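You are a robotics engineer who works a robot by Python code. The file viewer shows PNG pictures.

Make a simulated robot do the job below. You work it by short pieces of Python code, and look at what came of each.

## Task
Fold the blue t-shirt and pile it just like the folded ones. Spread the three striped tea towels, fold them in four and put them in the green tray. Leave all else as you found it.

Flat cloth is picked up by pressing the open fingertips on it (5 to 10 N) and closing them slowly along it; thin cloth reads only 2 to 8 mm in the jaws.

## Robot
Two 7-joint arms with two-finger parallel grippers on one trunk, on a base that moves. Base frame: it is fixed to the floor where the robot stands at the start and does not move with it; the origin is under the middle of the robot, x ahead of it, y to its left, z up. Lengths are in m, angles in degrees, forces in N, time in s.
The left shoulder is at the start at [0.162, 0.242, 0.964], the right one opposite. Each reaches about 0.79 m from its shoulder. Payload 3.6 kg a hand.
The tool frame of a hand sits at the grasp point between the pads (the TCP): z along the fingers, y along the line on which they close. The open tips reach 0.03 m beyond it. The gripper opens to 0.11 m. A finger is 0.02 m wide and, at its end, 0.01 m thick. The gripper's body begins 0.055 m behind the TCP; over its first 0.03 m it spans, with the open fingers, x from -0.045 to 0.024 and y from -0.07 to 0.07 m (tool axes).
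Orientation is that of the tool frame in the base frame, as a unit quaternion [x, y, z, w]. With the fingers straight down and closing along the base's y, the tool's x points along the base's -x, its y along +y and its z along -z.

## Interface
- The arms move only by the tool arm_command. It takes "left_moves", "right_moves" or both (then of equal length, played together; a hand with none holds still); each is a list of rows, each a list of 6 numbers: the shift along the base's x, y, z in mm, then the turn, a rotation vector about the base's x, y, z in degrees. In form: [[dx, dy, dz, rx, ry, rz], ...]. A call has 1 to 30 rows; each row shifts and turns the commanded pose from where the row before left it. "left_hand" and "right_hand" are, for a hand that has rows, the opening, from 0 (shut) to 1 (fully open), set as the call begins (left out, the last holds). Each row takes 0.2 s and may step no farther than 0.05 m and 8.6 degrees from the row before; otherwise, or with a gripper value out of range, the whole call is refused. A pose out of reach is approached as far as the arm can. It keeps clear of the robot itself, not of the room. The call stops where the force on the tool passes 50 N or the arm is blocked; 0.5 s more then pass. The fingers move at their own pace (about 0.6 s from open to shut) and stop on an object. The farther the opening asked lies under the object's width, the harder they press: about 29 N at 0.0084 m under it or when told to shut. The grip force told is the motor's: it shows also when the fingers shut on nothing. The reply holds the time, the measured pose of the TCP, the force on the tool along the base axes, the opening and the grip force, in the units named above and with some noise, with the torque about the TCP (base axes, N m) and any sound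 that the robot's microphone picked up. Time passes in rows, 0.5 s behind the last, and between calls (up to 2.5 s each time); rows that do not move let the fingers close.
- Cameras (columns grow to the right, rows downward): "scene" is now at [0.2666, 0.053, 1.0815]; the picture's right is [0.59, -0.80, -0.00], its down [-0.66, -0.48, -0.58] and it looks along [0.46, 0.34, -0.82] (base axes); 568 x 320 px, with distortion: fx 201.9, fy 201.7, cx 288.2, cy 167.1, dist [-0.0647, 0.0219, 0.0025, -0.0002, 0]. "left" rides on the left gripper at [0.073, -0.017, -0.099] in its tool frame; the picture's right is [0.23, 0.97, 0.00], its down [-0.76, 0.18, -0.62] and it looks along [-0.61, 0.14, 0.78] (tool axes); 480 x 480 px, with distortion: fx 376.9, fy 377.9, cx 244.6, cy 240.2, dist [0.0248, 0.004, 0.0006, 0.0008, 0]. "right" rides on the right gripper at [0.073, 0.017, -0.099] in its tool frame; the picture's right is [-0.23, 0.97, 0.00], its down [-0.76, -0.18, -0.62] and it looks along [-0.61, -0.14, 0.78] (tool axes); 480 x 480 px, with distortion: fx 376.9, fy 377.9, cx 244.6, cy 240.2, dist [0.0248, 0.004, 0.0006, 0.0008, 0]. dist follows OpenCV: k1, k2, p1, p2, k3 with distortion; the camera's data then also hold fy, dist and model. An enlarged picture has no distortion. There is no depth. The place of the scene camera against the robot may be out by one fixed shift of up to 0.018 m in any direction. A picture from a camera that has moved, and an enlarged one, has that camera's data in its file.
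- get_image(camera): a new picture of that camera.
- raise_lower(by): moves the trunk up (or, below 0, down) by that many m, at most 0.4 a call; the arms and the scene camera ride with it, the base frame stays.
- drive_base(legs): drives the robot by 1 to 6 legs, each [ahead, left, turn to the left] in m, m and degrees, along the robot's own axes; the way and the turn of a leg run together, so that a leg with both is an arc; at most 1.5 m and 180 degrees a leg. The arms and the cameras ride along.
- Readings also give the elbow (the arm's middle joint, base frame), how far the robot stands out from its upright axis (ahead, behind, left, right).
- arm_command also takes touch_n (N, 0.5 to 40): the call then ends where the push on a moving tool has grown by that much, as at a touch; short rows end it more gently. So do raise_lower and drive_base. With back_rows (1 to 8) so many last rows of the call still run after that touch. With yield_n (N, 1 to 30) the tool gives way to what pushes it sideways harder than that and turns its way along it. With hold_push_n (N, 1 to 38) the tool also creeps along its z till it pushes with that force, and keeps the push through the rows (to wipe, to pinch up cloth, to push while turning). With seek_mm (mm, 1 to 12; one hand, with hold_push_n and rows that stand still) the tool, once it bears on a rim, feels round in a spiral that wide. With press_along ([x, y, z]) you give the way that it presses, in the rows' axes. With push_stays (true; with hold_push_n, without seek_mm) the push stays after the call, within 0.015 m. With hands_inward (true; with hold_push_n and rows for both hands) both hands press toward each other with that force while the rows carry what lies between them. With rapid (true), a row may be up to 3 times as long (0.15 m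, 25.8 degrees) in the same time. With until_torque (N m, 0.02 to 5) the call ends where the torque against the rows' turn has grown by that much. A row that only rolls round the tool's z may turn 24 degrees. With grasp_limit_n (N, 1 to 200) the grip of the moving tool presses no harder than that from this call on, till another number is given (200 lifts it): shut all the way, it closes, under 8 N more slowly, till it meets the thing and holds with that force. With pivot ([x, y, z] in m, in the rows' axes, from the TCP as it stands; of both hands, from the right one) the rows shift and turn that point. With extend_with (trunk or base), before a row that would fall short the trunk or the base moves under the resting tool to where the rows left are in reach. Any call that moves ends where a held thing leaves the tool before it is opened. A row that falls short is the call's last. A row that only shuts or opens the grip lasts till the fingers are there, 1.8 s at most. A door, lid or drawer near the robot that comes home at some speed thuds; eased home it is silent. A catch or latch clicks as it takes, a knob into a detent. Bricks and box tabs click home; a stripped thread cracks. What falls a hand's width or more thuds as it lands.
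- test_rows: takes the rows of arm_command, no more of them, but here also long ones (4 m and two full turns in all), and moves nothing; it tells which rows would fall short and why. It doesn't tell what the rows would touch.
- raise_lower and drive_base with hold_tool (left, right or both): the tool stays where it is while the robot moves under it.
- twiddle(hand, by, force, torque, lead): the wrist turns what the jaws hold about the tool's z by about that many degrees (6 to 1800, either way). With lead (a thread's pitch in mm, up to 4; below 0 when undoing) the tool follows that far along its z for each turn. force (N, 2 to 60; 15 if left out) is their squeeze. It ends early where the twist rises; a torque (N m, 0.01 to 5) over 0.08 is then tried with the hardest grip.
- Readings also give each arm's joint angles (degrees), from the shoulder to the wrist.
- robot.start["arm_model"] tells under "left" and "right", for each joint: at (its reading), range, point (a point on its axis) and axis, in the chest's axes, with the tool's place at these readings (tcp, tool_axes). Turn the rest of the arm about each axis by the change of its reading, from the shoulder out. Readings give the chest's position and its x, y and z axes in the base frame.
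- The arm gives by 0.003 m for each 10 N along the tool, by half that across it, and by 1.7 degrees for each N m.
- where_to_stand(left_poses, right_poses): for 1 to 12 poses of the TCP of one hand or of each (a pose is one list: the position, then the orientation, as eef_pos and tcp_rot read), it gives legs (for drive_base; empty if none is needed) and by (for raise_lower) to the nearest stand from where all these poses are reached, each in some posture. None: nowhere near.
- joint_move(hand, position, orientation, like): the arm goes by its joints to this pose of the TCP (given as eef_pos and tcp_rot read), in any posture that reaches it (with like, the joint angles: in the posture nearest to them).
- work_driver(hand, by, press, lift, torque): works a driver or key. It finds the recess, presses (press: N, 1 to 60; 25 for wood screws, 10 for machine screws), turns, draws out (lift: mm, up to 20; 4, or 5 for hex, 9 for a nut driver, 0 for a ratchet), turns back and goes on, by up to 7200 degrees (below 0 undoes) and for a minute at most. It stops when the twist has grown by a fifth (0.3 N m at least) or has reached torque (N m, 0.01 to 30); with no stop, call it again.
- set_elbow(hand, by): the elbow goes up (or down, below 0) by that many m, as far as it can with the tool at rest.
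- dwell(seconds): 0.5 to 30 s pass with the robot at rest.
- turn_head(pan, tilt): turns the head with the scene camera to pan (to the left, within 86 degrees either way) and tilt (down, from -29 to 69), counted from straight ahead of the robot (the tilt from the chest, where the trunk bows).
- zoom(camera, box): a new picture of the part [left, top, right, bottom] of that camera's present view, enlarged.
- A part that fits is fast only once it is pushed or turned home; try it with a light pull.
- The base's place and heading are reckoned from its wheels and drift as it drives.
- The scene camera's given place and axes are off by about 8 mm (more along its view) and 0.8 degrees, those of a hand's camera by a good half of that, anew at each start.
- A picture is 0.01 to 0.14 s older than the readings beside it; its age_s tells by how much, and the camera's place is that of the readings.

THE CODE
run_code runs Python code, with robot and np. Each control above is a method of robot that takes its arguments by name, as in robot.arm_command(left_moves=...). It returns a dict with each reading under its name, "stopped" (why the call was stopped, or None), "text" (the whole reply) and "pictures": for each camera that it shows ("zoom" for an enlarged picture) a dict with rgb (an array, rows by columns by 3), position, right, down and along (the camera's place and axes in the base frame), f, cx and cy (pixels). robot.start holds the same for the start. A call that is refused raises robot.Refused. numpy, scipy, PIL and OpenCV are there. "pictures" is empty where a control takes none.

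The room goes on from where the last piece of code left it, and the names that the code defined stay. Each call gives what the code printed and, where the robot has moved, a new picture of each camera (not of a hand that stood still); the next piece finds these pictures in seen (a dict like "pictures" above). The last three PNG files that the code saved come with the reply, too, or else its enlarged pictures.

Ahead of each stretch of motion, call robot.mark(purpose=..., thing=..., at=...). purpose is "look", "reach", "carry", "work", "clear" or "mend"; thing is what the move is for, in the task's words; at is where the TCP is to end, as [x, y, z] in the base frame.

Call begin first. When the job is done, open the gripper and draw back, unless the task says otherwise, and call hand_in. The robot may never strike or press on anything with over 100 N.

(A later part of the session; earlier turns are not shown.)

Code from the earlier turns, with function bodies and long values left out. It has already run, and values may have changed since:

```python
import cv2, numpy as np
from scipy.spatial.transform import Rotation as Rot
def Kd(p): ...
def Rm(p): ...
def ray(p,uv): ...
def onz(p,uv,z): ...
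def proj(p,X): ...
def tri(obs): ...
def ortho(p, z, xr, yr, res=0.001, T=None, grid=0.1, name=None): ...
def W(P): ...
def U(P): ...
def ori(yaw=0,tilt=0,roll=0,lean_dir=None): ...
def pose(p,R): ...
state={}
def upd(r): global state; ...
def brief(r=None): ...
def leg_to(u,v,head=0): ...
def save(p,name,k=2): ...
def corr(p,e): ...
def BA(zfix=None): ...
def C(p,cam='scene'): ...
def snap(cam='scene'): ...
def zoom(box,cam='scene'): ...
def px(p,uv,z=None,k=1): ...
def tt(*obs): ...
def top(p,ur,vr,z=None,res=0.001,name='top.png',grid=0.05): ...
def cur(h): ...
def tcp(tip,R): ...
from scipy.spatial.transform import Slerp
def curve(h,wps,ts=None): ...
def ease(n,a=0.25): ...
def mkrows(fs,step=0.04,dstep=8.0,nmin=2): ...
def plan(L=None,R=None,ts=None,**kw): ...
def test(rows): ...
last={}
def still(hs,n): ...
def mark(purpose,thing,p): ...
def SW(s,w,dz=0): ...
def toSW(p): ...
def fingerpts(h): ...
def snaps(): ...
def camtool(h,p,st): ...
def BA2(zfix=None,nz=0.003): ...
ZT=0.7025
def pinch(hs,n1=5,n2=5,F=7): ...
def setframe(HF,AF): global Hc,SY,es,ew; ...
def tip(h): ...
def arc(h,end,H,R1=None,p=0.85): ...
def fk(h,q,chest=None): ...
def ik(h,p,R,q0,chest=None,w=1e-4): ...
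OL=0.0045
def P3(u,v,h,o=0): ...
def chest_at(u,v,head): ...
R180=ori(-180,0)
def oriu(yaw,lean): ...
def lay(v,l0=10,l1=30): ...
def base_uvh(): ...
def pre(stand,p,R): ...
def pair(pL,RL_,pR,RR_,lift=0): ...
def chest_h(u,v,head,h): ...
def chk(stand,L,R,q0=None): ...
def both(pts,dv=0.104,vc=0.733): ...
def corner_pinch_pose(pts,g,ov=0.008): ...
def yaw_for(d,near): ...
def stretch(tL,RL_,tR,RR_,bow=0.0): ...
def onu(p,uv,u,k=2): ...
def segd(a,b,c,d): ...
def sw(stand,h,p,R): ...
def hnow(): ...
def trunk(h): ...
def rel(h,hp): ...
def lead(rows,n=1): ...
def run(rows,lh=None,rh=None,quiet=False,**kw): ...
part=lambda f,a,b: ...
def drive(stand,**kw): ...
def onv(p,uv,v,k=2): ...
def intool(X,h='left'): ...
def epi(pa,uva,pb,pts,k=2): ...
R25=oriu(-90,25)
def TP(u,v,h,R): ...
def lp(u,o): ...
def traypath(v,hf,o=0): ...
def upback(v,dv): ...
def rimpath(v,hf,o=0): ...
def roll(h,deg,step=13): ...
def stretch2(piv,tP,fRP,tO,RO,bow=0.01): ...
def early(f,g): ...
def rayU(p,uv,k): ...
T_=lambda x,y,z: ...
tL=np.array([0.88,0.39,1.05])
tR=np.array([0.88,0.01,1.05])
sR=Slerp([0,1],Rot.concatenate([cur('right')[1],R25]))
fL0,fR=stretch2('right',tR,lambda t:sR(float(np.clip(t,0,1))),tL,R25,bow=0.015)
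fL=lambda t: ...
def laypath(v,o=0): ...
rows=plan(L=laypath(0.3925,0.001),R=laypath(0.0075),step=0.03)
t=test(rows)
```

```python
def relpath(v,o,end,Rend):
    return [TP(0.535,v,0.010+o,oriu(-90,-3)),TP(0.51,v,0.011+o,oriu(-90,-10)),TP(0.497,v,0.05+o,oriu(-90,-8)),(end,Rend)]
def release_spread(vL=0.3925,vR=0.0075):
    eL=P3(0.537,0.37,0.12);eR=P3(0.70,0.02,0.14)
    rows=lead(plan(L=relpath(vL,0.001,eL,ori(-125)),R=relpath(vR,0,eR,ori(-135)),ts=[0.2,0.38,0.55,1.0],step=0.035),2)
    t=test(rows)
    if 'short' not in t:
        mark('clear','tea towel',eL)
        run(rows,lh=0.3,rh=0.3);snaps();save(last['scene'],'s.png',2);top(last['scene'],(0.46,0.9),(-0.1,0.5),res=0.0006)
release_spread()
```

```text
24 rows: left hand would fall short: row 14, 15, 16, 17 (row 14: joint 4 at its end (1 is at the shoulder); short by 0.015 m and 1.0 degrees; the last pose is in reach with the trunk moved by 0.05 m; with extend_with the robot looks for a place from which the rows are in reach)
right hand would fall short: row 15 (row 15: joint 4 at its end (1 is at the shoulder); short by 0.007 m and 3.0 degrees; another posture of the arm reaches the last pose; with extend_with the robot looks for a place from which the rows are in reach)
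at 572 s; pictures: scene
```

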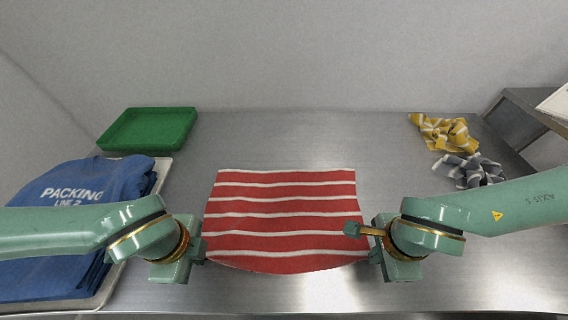

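```python
def relpath(v,o,end,Rend):
    return [TP(0.535,v,0.010+o,oriu(-90,-4)),TP(0.51,v,0.011+o,oriu(-90,-13)),TP(0.505,v,0.05+o,oriu(-90,-17)),(end,Rend)]
def release_spread(vL=0.3925,vR=0.0075):
    eL=P3(0.56,0.385,0.11);eR=P3(0.70,0.02,0.14)
    rows=lead(plan(L=relpath(vL,0.001,eL,oriu(-125,-8)),R=relpath(vR,0,eR,ori(-135)),ts=[0.2,0.38,0.55,1.0],step=0.04),2)
    t=test(rows)
    if 'short' not in t:
        mark('clear','tea towel',eL)
        run(rows,lh=0.3,rh=0.3);snaps();save(last['scene'],'s.png',2);top(last['scene'],(0.46,0.9),(-0.1,0.5),res=0.0006)
release_spread()
```

```text
20 rows: every row is in reach
t 577.3 stopped=None
 l tcp [0.5601 0.3843 0.8424] tip [0.5559 0.3842 0.8127] z [-0.14 -0.   -0.99] y [ 0.81 -0.57 -0.11] F [ 0.   0.  -0.1] gap 0.0330 gf 0.2
    q [97.3, 55.2, -86.2, 137.0, -125.1, 112.6, 100.5] elbow [0.517 0.667 1.028]
 r tcp [0.7008 0.0201 0.8729] tip [0.7006 0.0201 0.8429] z [-0.01 -0.   -1.  ] y [ 0.71 -0.71 -0.01] F [ 0.4  0.8 -0.2] gap 0.0330 gf 0.1
    q [115.4, 39.5, -100.3, 108.7, -115.6, 100.8, -8.4] elbow [ 0.566 -0.234  1.093]
 base uv [0.1946 0.1894] head -0.4 trunk [-0.176, 0.587] chest [0.295 0.187 1.063]
at 577 s; pictures: scene, right, left, s.png, top.png
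```

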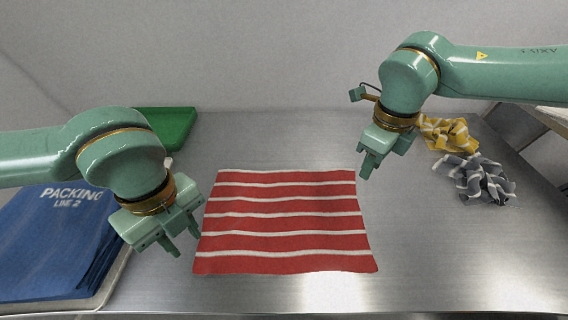

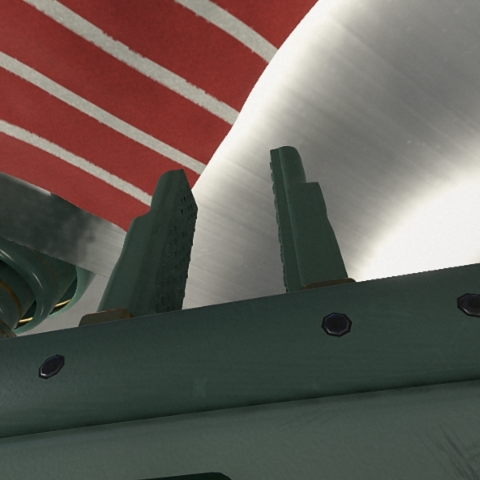

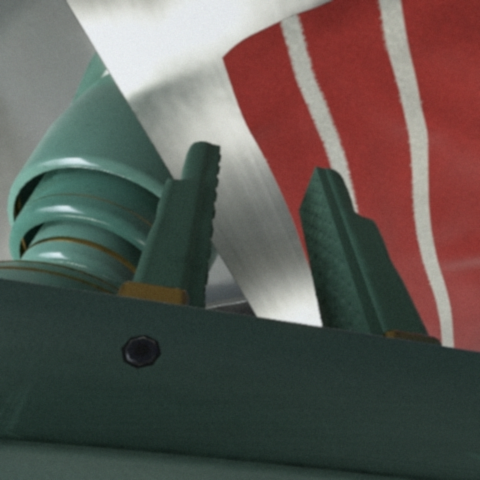

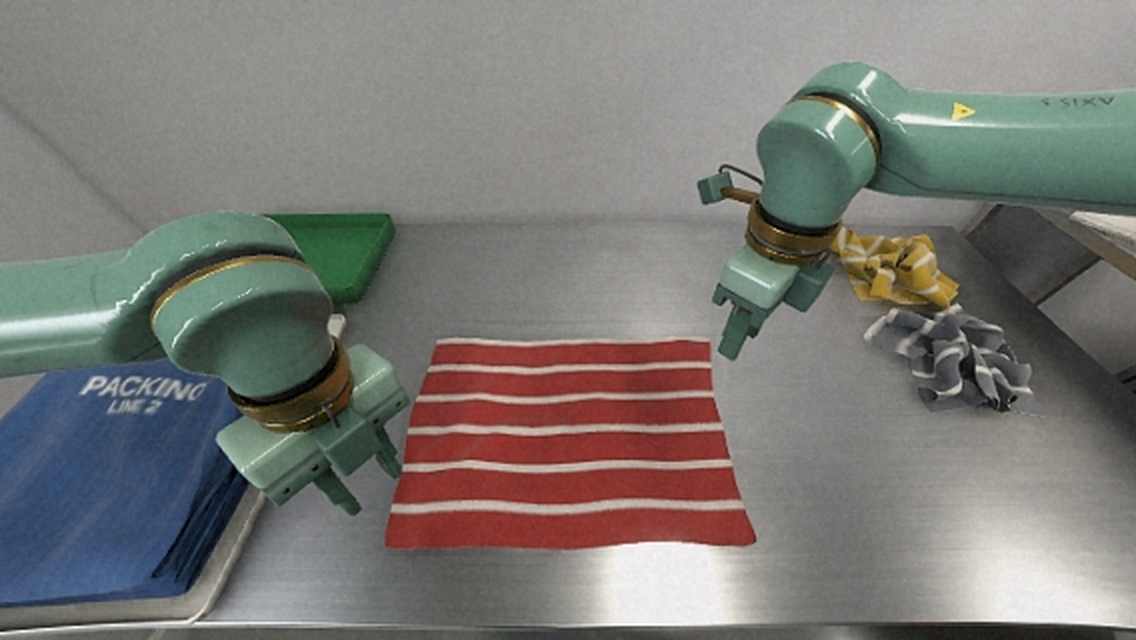

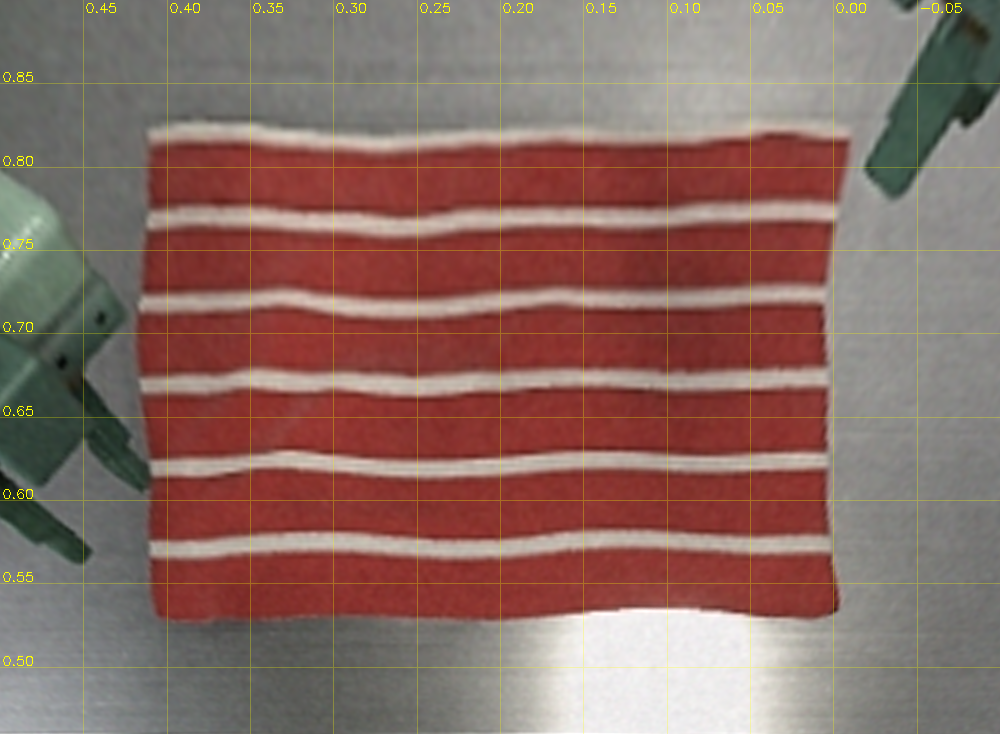

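```python
g48=0.048/0.11
pLn=P3(0.541,0.211,0.02,0.001);pRf=P3(0.808,0.208,0.02)
rows=plan(L=[(P3(0.548,0.27,0.075),ori(-165)),(pLn,R180)],R=[(P3(0.785,0.16,0.085),ori(-168)),(pRf,R180)],step=0.04)
t=test(rows)
if 'short' not in t:
    mark('reach','red tea towel',P3(0.541,0.211,0))
    run(rows,lh=g48,rh=g48);snaps();save(last['left'],'l.png',1.5);save(last['right'],'r.png',1.5)
```

```text
9 rows: every row is in reach
t 579.6 stopped=None
 l tcp [0.5408 0.2109 0.7532] tip [0.5408 0.2111 0.7232] z [-0.    0.01 -1.  ] y [-0.01 -1.   -0.01] F [ 0.2 -0.1 -0.1] gap 0.0478 gf 0.1
    q [93.3, 16.5, -102.2, 124.0, -140.8, 102.0, 78.4] elbow [0.615 0.487 0.983]
 r tcp [0.8074 0.2078 0.752 ] tip [0.8074 0.2076 0.722 ] z [-0.   -0.01 -1.  ] y [ 0.   -1.    0.01] F [ 0.6  0.7 -0.2] gap 0.0478 gf 0.0
    q [96.6, -5.5, -97.9, 47.2, -120.9, 94.0, 24.8] elbow [0.614 0.001 1.002]
 base uv [0.1946 0.1894] head -0.4 trunk [-0.176, 0.587] chest [0.295 0.187 1.063]
at 580 s; pictures: scene, right, left, l.png, r.png
```

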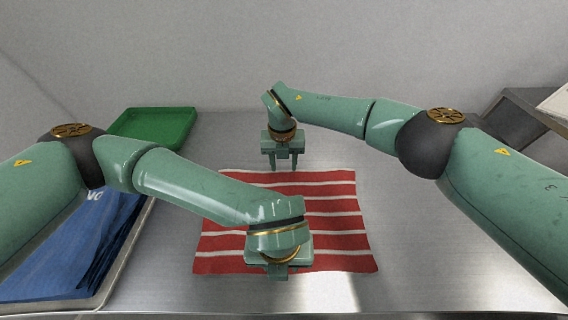

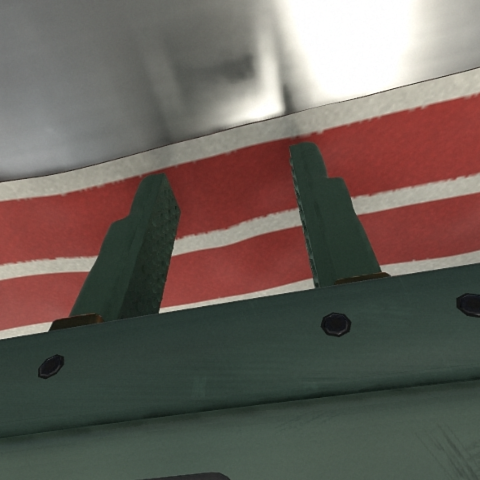

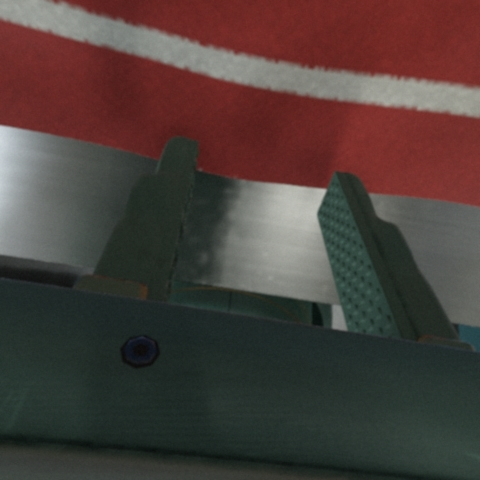

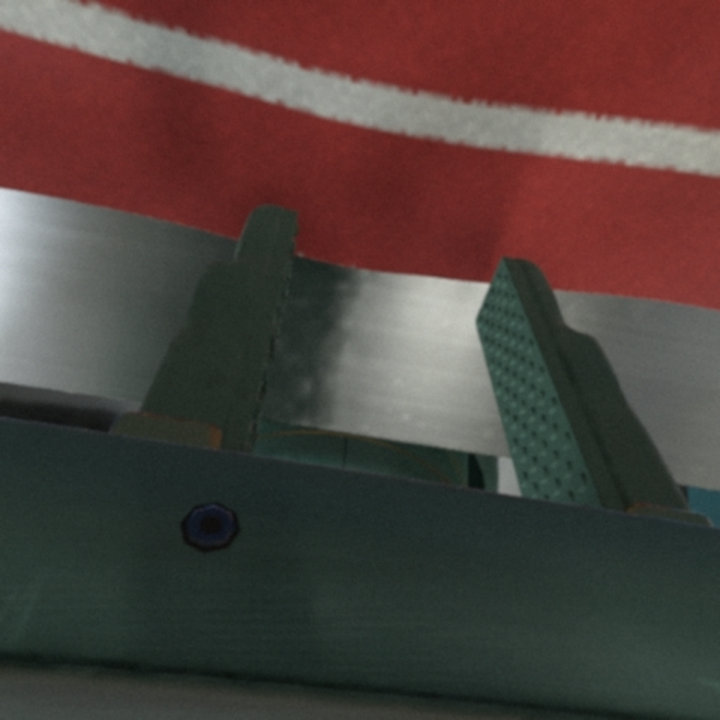

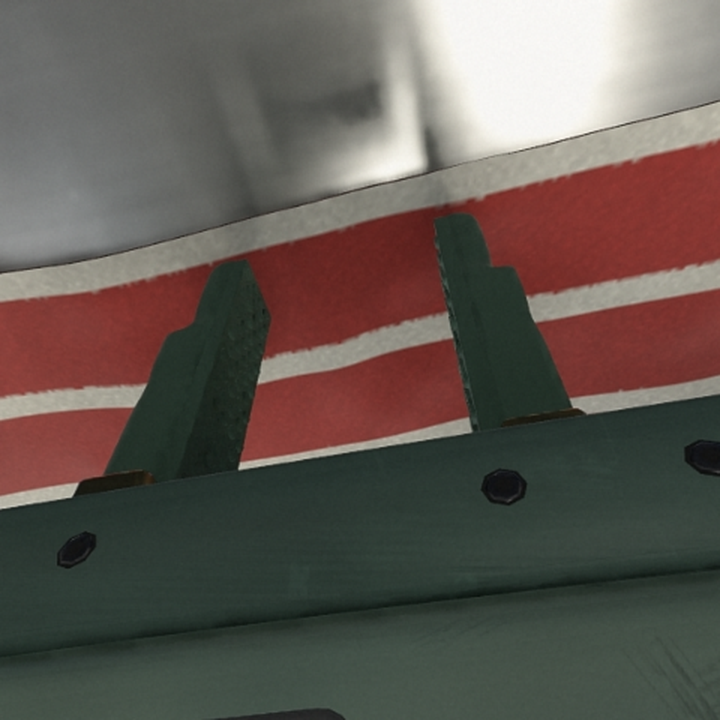

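```python
for uv in[(100,202),(350,266),(450,280),(620,297)]: print('L',px(last['left'],uv,ZT+0.002,1.5).round(4))
for uv in[(100,258),(250,217),(350,191),(500,155)]: print('R',px(last['right'],uv,ZT+0.002,1.5).round(4))
```

```text
L [0.5328 0.2864 0.7045]
L [0.529  0.2202 0.7045]
L [0.5309 0.1918 0.7045]
L [0.5361 0.1428 0.7045]
R [0.8177 0.2796 0.7045]
R [0.8202 0.2326 0.7045]
R [0.8213 0.2036 0.7045]
R [0.8219 0.1634 0.7045]
at 580 s; pictures: none, as the robot has not moved
```

```python
mark('work','red tea towel',P3(0.541,0.211,0.21))
run(plan(L=[(P3(0.541,0.211,0.003,0.001),R180)],R=[(P3(0.808,0.208,0.003),R180)],step=0.01),quiet=True)
pinch(['left','right'],4,4,7)
if min(state['left_finger_gap'],state['right_finger_gap'])>0.0012:
    rows=plan(L=[(P3(0.541,0.211,0.06),R180),(P3(0.540,0.21,0.21),R180)],R=[(P3(0.808,0.208,0.06),R180),(P3(0.809,0.21,0.21),R180)],step=0.03)
    t=test(rows)
    if 'short' not in t:
        run(rows);snaps();save(last['scene'],'s.png',2)
```

```text
push [([-0.5, 1.1, 10.7], 0.7319), ([-0.3, -0.2, 6.7], 0.7318)]
t 583.8 stopped=None
 l tcp [0.5412 0.2109 0.7318] tip [0.5413 0.2109 0.7018] z [ 0.01 -0.   -1.  ] y [ 0.01 -1.    0.  ] F [-0.3  0.8  6.2] gap 0.0026 gf 28.7
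    q [90.8, 16.6, -104.1, 122.4, -143.7, 99.9, 79.3] elbow [0.611 0.488 0.969]
 r tcp [0.8084 0.2085 0.7317] tip [0.8086 0.2086 0.7017] z [ 0.    0.01 -1.  ] y [-0.   -1.   -0.01] F [-0.5 -0.5  7.6] gap 0.0026 gf 29.0
    q [94.1, -6.5, -97.9, 44.3, -121.0, 91.2, 24.7] elbow [0.61  0.006 0.989]
 base uv [0.1946 0.1894] head -0.4 trunk [-0.176, 0.587] chest [0.294 0.187 1.063]
9 rows: every row is in reach
t 586.0 stopped=None
 l tcp [0.5393 0.2107 0.9404] tip [0.5392 0.2107 0.9104] z [-0.  0. -1.] y [-0. -1. -0.] F [ 0.2 -0.1 -0.2] gap 0.0026 gf 28.5
    q [112.7, 16.5, -80.2, 126.9, -117.1, 117.3, 72.5] elbow [0.621 0.487 1.097]
 r tcp [0.8084 0.2091 0.9398] tip [0.8083 0.209  0.9098] z [-0. -0. -1.] y [-0. -1.  0.] F [ 0.4  0.7 -0.3] gap 0.0026 gf 29.4
    q [117.6, -4.3, -96.4, 50.4, -113.3, 112.2, 17.4] elbow [ 0.615 -0.006  1.115]
 base uv [0.1946 0.1894] head -0.4 trunk [-0.176, 0.587] chest [0.295 0.187 1.063]
at 586 s; pictures: scene, right, left, s.png
```

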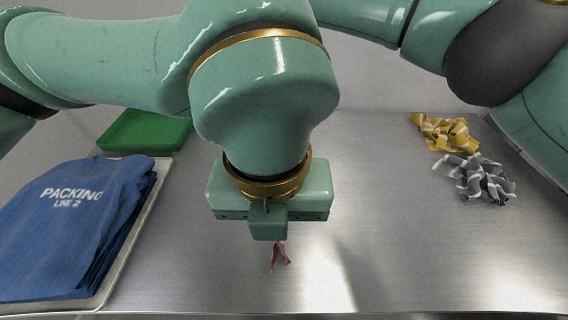

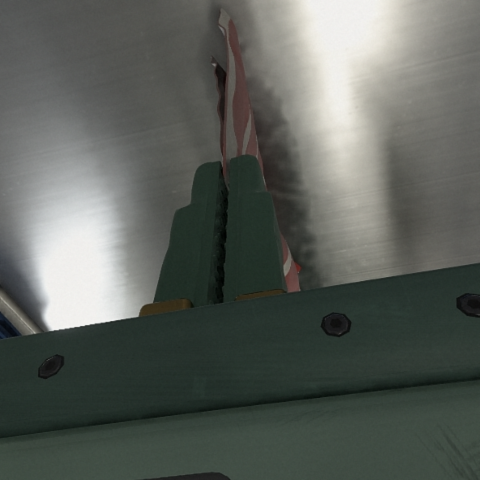

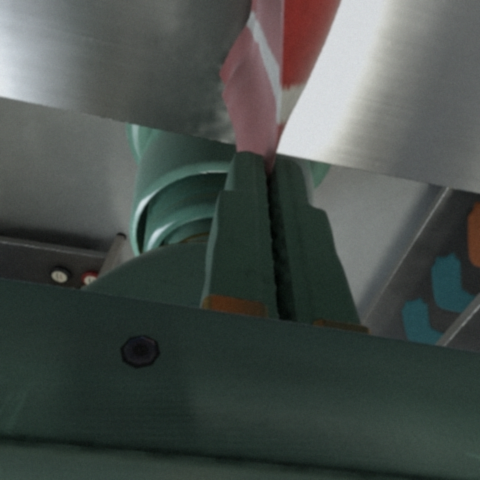

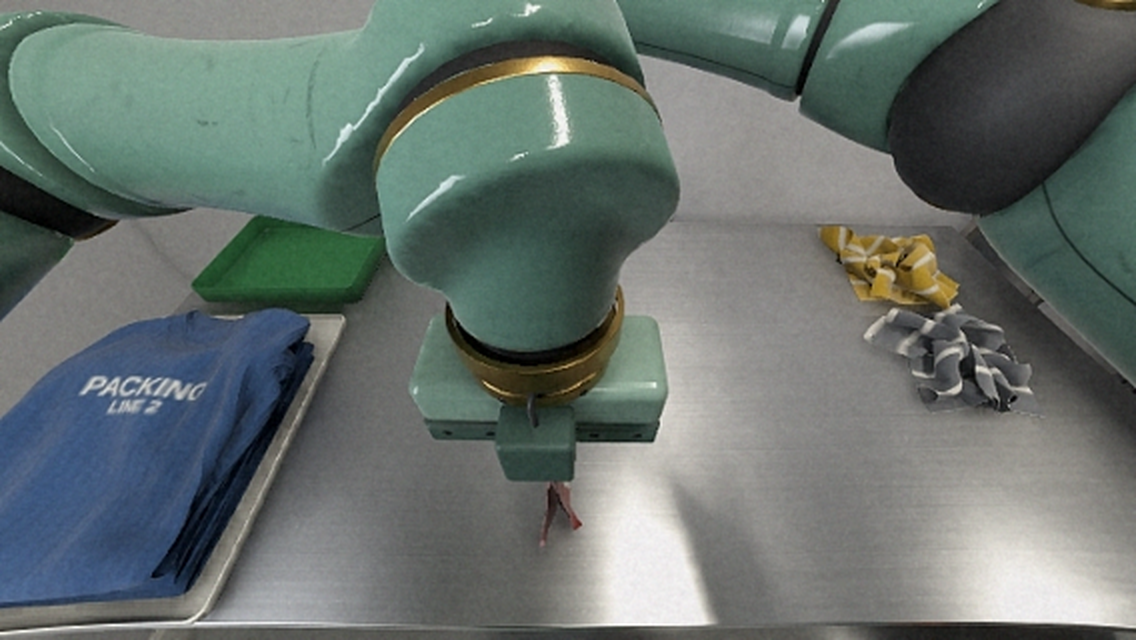

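```python
def lp(u,o): return [(P3(u,0.185,0.196,o),R180),(P3(u,0.145,0.177,o),R180),(P3(u,0.10,0.13,o),R180),(P3(u,0.03,0.044,o),R180),(P3(u,0.0,0.010,o),R180)]
rows=plan(L=lp(0.540,0.001),R=lp(0.809,0),step=0.025)
t=test(rows)
if 'short' not in t:
    mark('work','red tea towel',P3(0.54,0,0.01))
    run(rows);snaps();save(last['scene'],'s.png',2)
```

```text
15 rows: every row is in reach
t 590.8 stopped=None
 l tcp [ 0.5411 -0.0008  0.7424] tip [ 0.5411 -0.0008  0.7124] z [ 0.  0. -1.] y [-0. -1. -0.] F [0.1 0.1 0.3] gap 0.0026 gf 28.8
    q [91.8, -22.3, -102.0, 78.9, -131.8, 97.7, 74.2] elbow [0.582 0.281 0.983]
 r tcp [0.809  0.0005 0.7423] tip [0.8089 0.0003 0.7123] z [-0. -0. -1.] y [ 0. -1.  0.] F [0.6 0.7 0. ] gap 0.0026 gf 28.5
    q [97.0, 27.9, -98.5, 73.2, -121.0, 90.2, 19.0] elbow [ 0.595 -0.178  1.007]
 base uv [0.1946 0.1894] head -0.4 trunk [-0.176, 0.587] chest [0.295 0.187 1.063]
at 591 s; pictures: scene, right, left, s.png
```

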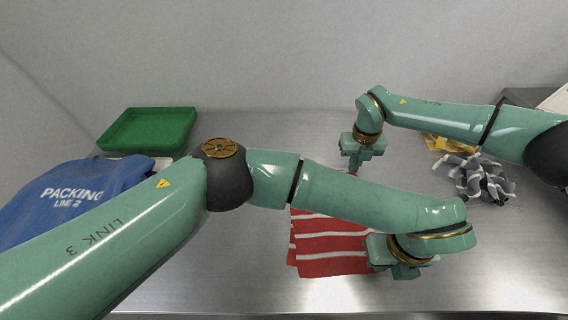

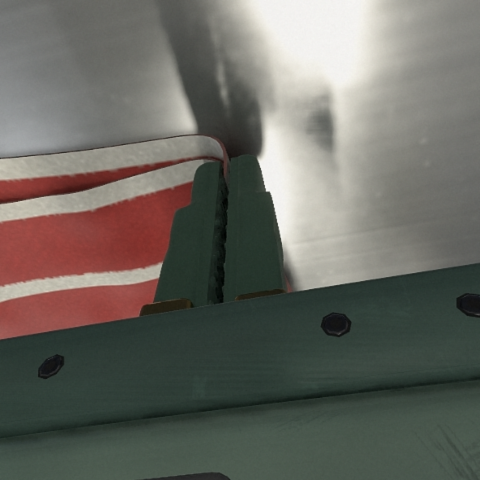

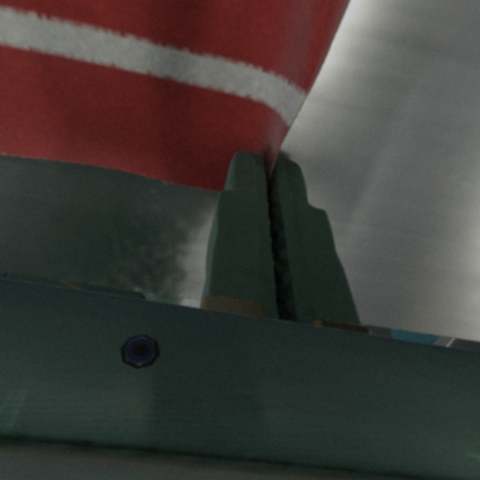

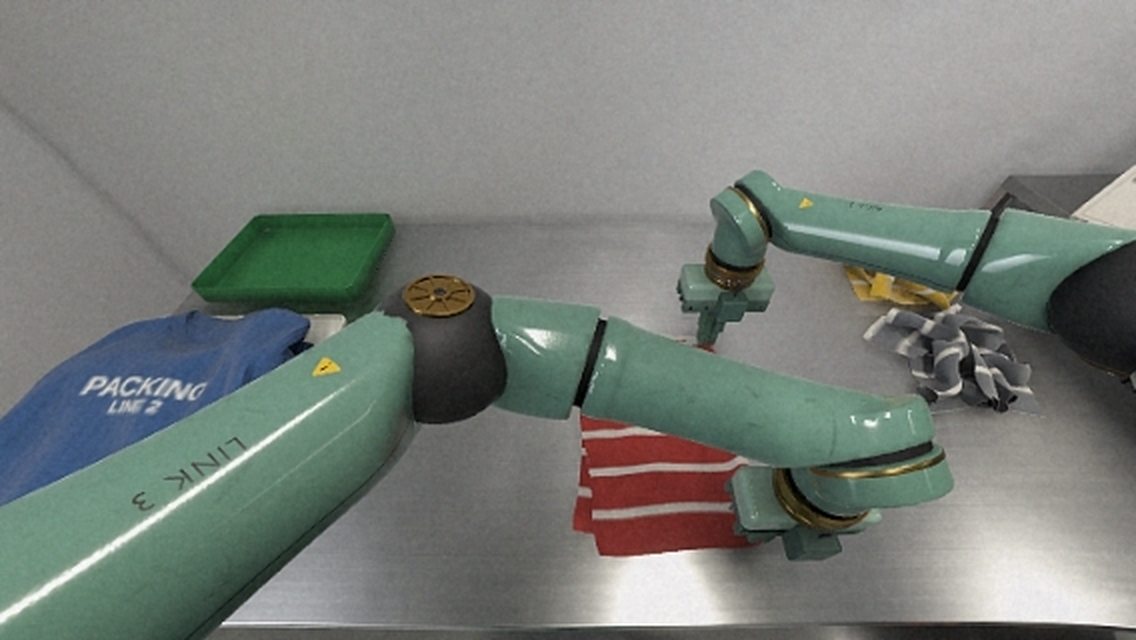

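```python
eL=P3(0.67,0.30,0.10);eR=P3(0.69,-0.05,0.10)
RLt=ori(-90,14)
def rel1():
    L=[(P3(0.540,-0.008,0.012,0.001),R180),(P3(0.540,-0.005,0.055),R180),(P3(0.58,0.15,0.10),ori(-140)),(eL,RLt)]
    R=[(P3(0.809,-0.008,0.012),R180),(P3(0.809,-0.008,0.055),R180),(P3(0.77,-0.035,0.095),ori(-140)),(eR,ori(-90))]
    return lead(plan(L=L,R=R,ts=[0.1,0.28,0.62,1.0],step=0.045),2)
rows=rel1();t=test(rows)
if 'short' not in t:
    mark('reach','red tea towel',P3(0.675,0.19,0))
    run(rows,lh=0.44,rh=0.44);snaps();save(last['scene'],'s.png',2)
    z1=zoom((265,160,385,290));top(z1,(0.48,0.88),(-0.08,0.28),res=0.0005,z=ZT+0.003)
```

```text
23 rows: every row is in reach
t 596.0 stopped=None
 l tcp [0.6699 0.3003 0.833 ] tip [0.67   0.2932 0.8039] z [ 0.   -0.24 -0.97] y [1. 0. 0.] F [-0.  -0.5  0.2] gap 0.0481 gf 0.1
    q [83.9, 40.6, -71.0, 116.7, -133.2, 106.3, 129.4] elbow [0.556 0.608 0.97 ]
 r tcp [ 0.69   -0.0495  0.8327] tip [ 0.69   -0.0494  0.8027] z [ 0.  0. -1.] y [ 1. -0.  0.] F [ 0.6  0.7 -0.1] gap 0.0486 gf 0.1
    q [115.3, 50.8, -107.9, 113.0, -116.5, 92.8, -57.1] elbow [ 0.526 -0.282  1.084]
 base uv [0.1946 0.1894] head -0.4 trunk [-0.176, 0.587] chest [0.295 0.187 1.063]
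at 596 s; pictures: scene, right, left, s.png, top.png
```

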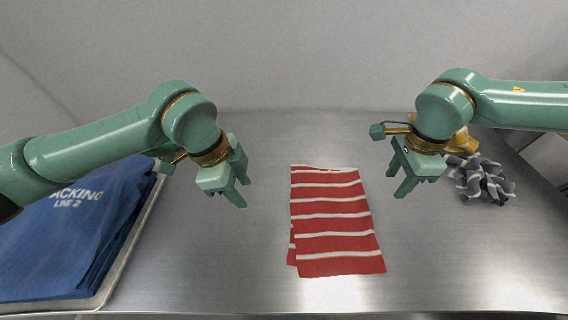

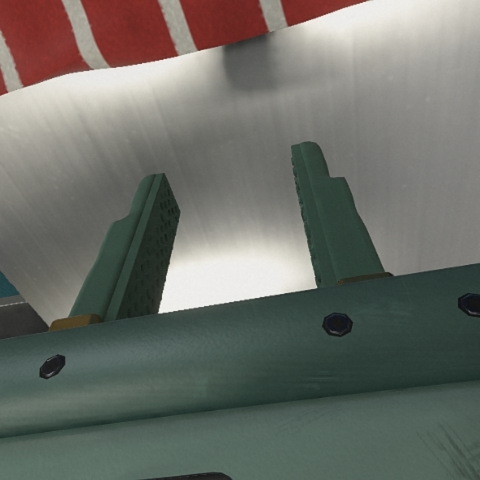

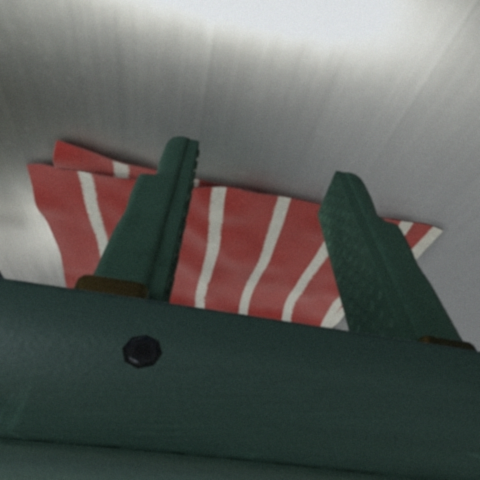

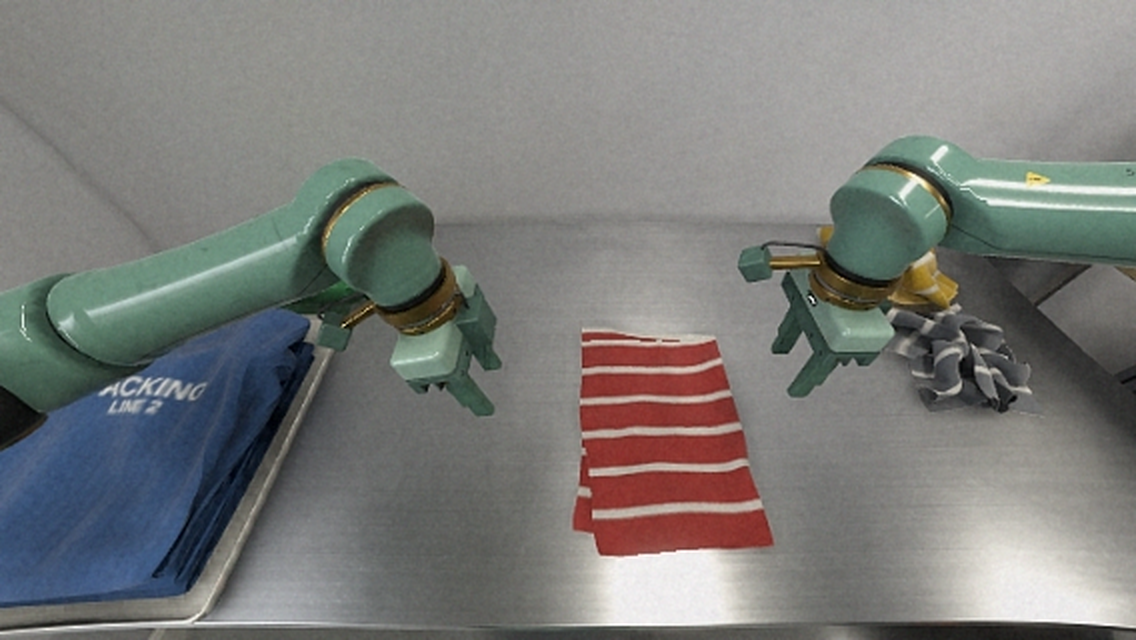

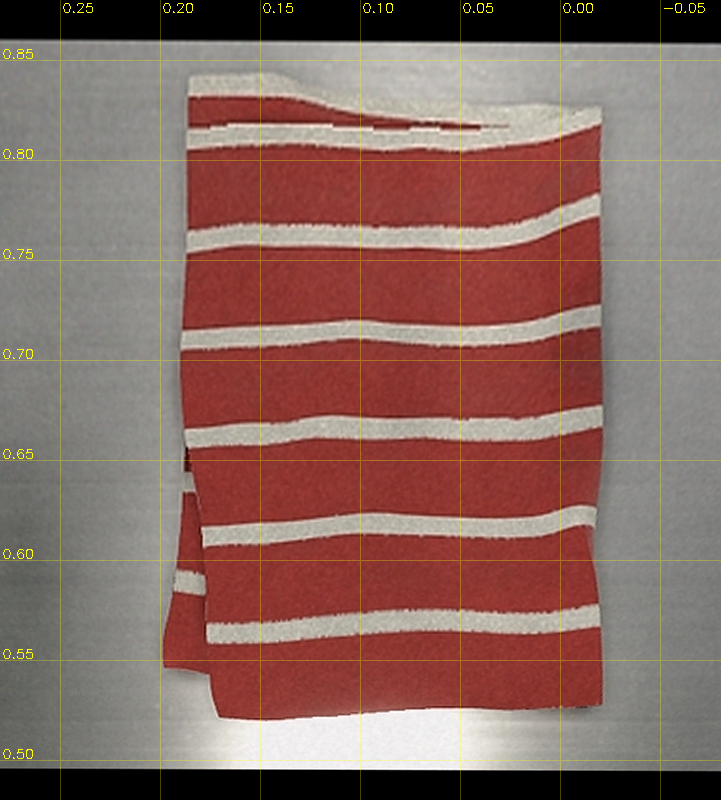

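```python
RLt=ori(-90,14);RRt=ori(-90,-8)
def TPh(u,v,h,R): return (tcp((u,v,ZT+h),R),R)
rows=plan(L=[TPh(0.72,0.19,0.05,RLt),TPh(0.735,0.16,0.010,RLt)],R=[TPh(0.725,0.0,0.05,RRt),TPh(0.735,0.018,0.009,RRt)],step=0.03)
t=test(rows)
if 'short' not in t:
    mark('mend','red tea towel',TPh(0.759,0.146,0.004,RLt)[0])
    run(rows,lh=1.0,rh=1.0,quiet=True)
    n=6
    dL=W(np.array([0.024,-0.014,0]))*1000/n;dR=W(np.array([0.003,-0.014,0]))*1000/n
    rows={'left_moves':[[0.]*6]*4+[[float(dL[0]),float(dL[1]),0,0,0,0]]*n,'right_moves':[[0.]*6]*4+[[float(dR[0]),float(dR[1]),0,0,0,0]]*n}
    run(rows,hold_push_n=4)
    snaps();save(last['scene'],'s.png',2);save(last['left'],'l.png',1.5);save(last['right'],'r.png',1.5)
```

```text
8 rows: every row is in reach
t 600.7 stopped=None
 l tcp [0.7585 0.1516 0.7342] tip [0.7584 0.1443 0.7051] z [-0.   -0.24 -0.97] y [ 1.   -0.01 -0.  ] F [-0.8 -0.1  2.3] gap 0.1100 gf 0.1
    q [80.4, 7.8, -76.6, 72.5, -138.5, 93.8, 122.9] elbow [0.6   0.44  0.928]
 r tcp [0.7387 0.0017 0.7334] tip [0.7388 0.006  0.7037] z [ 0.    0.14 -0.99] y [1.   0.   0.01] F [-0.1  1.7  5.6] gap 0.1100 gf 0.1
    q [98.6, 39.9, -104.3, 94.9, -114.6, 76.3, -57.0] elbow [ 0.563 -0.236  1.017]
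 base uv [0.1946 0.1894] head -0.4 trunk [-0.176, 0.587] chest [0.294 0.187 1.064]
at 601 s; pictures: scene, right, left, s.png, l.png, r.png
```

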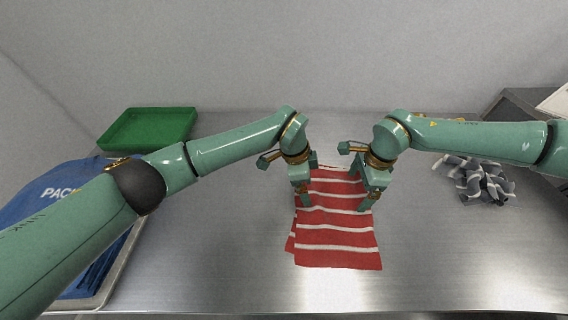

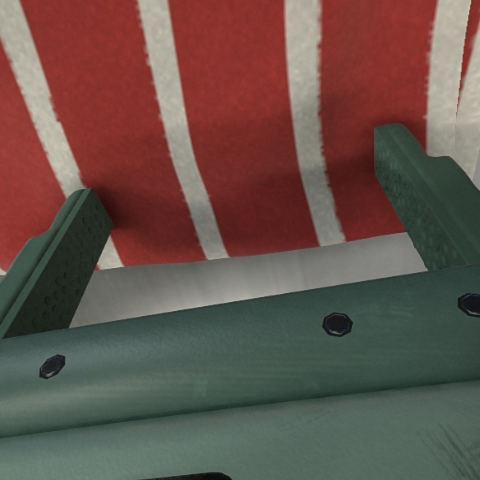

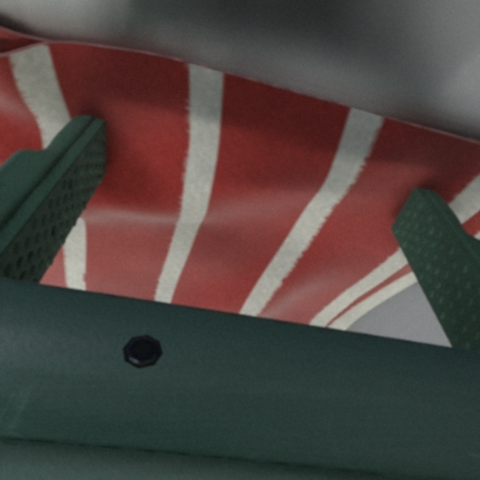

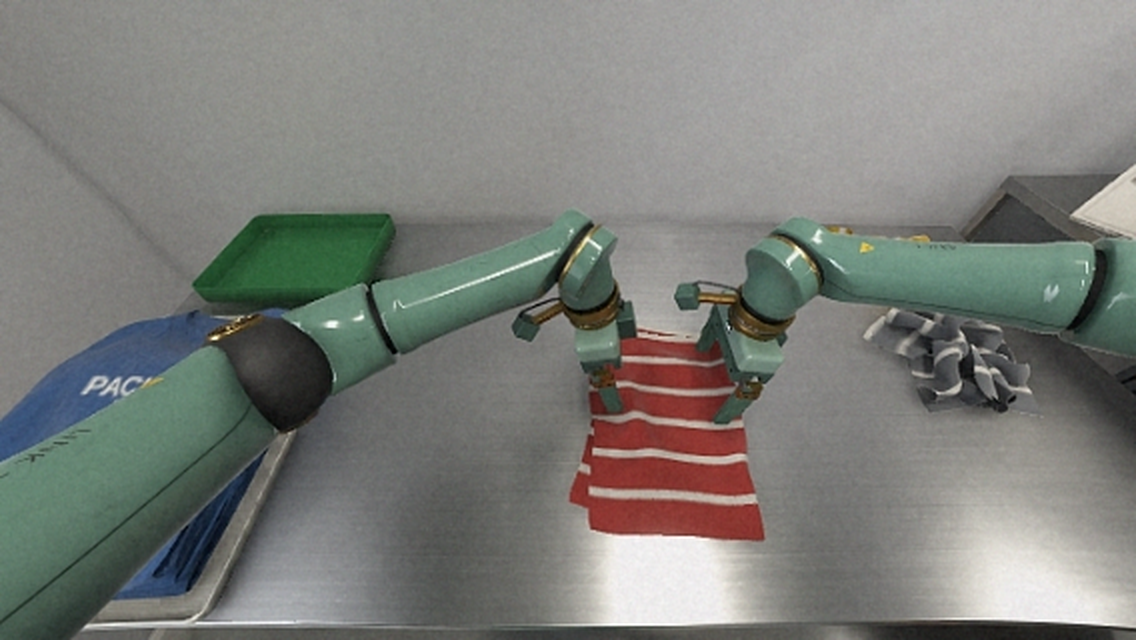

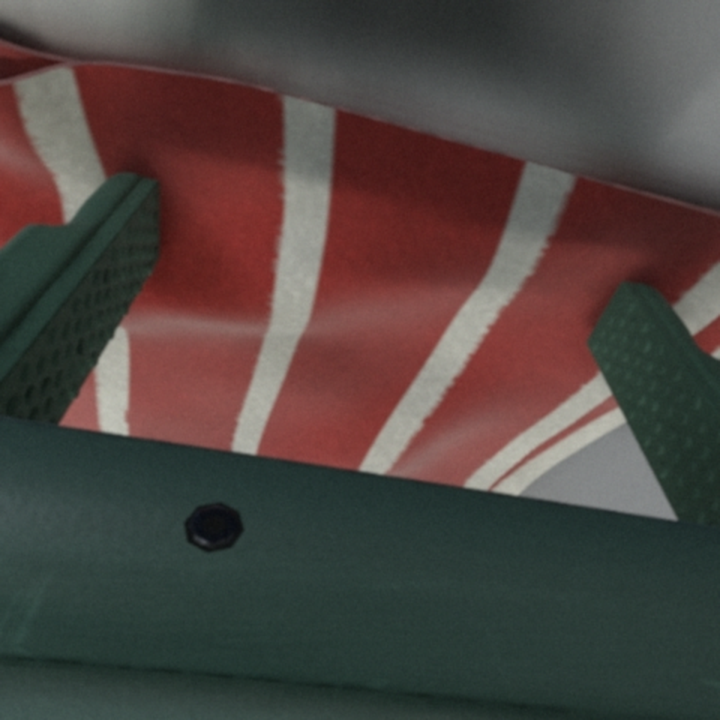

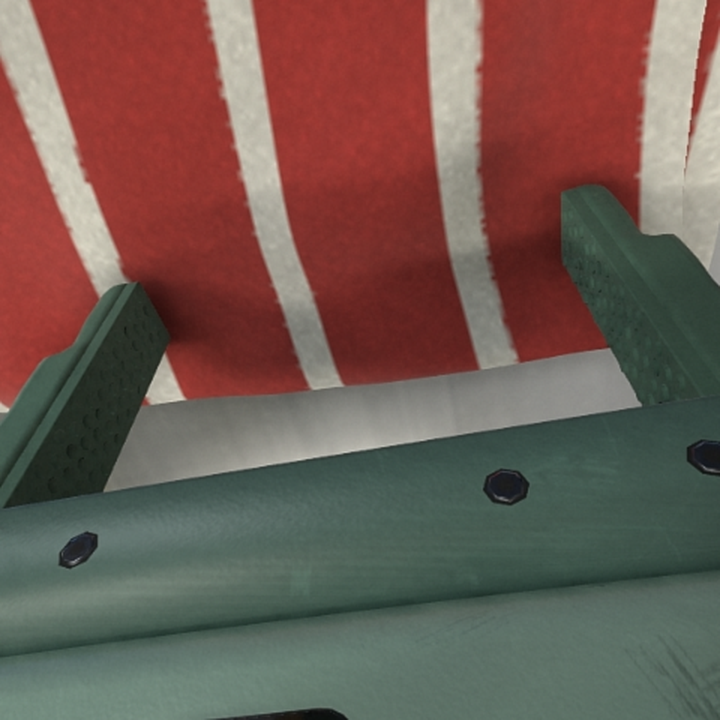

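```python
rows=plan(L=[TPh(0.757,0.147,0.03,RLt),TPh(0.70,0.215,0.06,RLt)],R=[TPh(0.738,0.004,0.03,RRt),TPh(0.69,-0.035,0.06,ori(-90))],step=0.03)
mark('reach','red tea towel',P3(0.70,0.18,0))
run(rows);snaps();save(last['left'],'l.png',1.5)
z1=zoom((265,150,385,290));top(z1,(0.48,0.90),(-0.08,0.28),res=0.0005,z=ZT+0.003)
```

```text
t 602.4 stopped=None
 l tcp [0.7001 0.2222 0.7905] tip [0.7003 0.2148 0.7614] z [ 0.   -0.25 -0.97] y [1. 0. 0.] F [ 0.2 -0.4  0.1] gap 0.1100 gf 0.0
    q [82.0, 25.4, -75.0, 102.0, -138.4, 102.0, 131.4] elbow [0.587 0.535 0.944]
 r tcp [ 0.6886 -0.0362  0.7912] tip [ 0.6885 -0.0362  0.7612] z [-0.  0. -1.] y [ 1.   -0.01 -0.  ] F [ 0.2  0.8 -0.2] gap 0.1100 gf 0.0
    q [109.4, 48.0, -108.4, 111.5, -119.7, 88.5, -52.4] elbow [ 0.538 -0.27   1.061]
 base uv [0.1947 0.1894] head -0.4 trunk [-0.176, 0.587] chest [0.295 0.187 1.063]
at 602 s; pictures: scene, right, left, l.png, top.png
```

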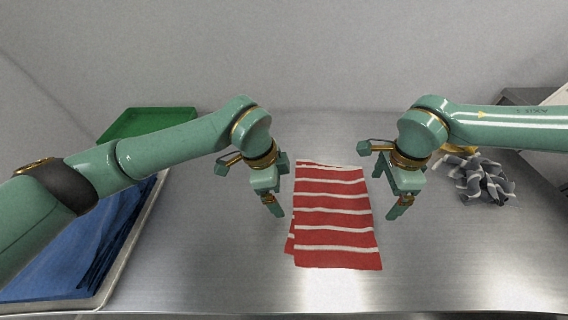

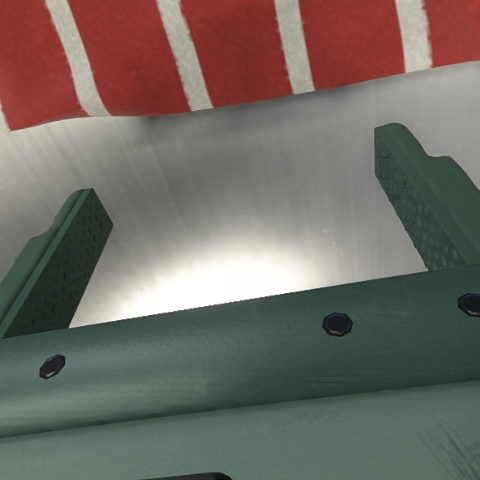

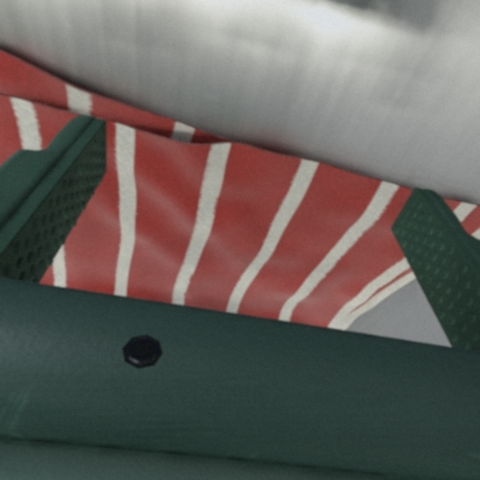

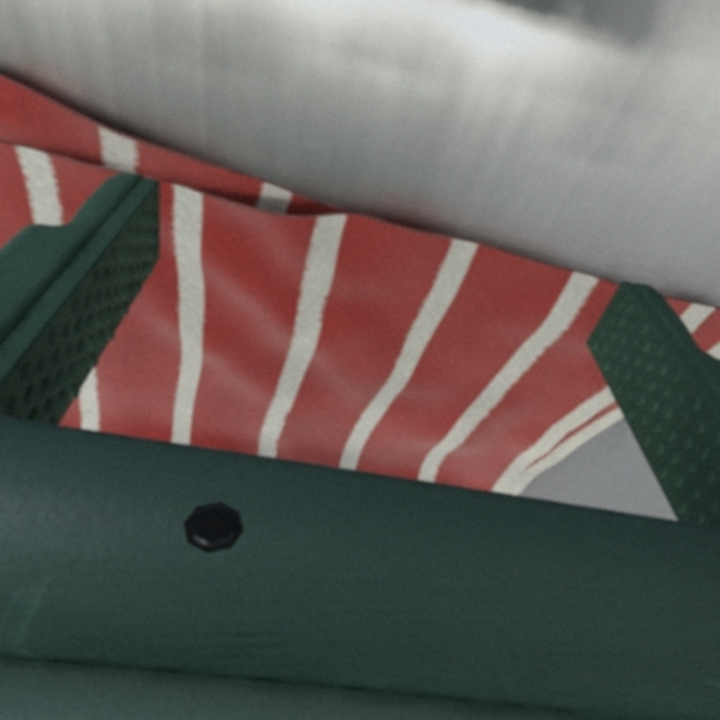

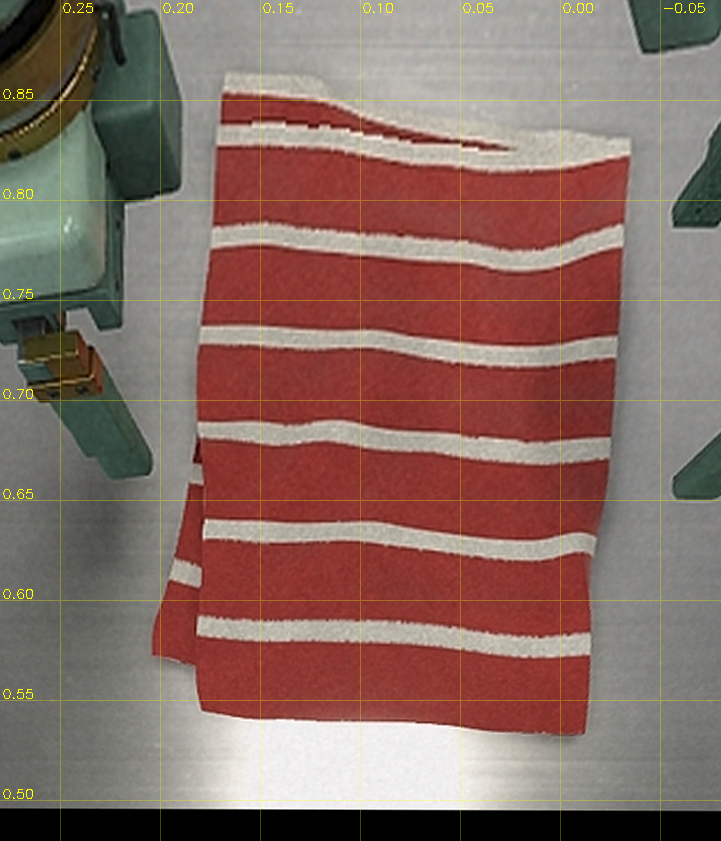

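```python
g64=0.066/0.11
RL2=ori(-95);RR2=ori(-95)
rows=plan(L=[TPh(0.703,0.168,0.018,RL2)],R=[TPh(0.683,-0.017,0.022,RR2)],step=0.025)
t=test(rows)
if 'short' not in t:
    mark('reach','red tea towel',TPh(0.703,0.168,0.0,RL2)[0])
    run(rows,lh=g64,rh=g64);snaps();save(last['left'],'l.png',1.5);save(last['right'],'r.png',1.5)
```

```text
4 rows: every row is in reach
t 603.7 stopped=None
 l tcp [0.7036 0.1675 0.751 ] tip [0.7035 0.1677 0.721 ] z [-0.    0.01 -1.  ] y [ 1.   -0.09 -0.  ] F [-0.1 -0.1  0.1] gap 0.0663 gf 0.2
    q [87.5, 8.1, -87.3, 85.0, -143.1, 107.8, 127.8] elbow [0.612 0.441 0.959]
 r tcp [ 0.6841 -0.0167  0.7537] tip [ 0.6839 -0.0167  0.7237] z [-0.01 -0.   -1.  ] y [ 1.   -0.09 -0.01] F [0.5 0.4 0.2] gap 0.0699 gf 0.2
    q [103.8, 44.3, -108.4, 109.9, -123.4, 85.5, -42.9] elbow [ 0.551 -0.255  1.039]
 base uv [0.1946 0.1894] head -0.4 trunk [-0.176, 0.587] chest [0.295 0.187 1.063]
at 604 s; pictures: scene, right, left, l.png, r.png
```

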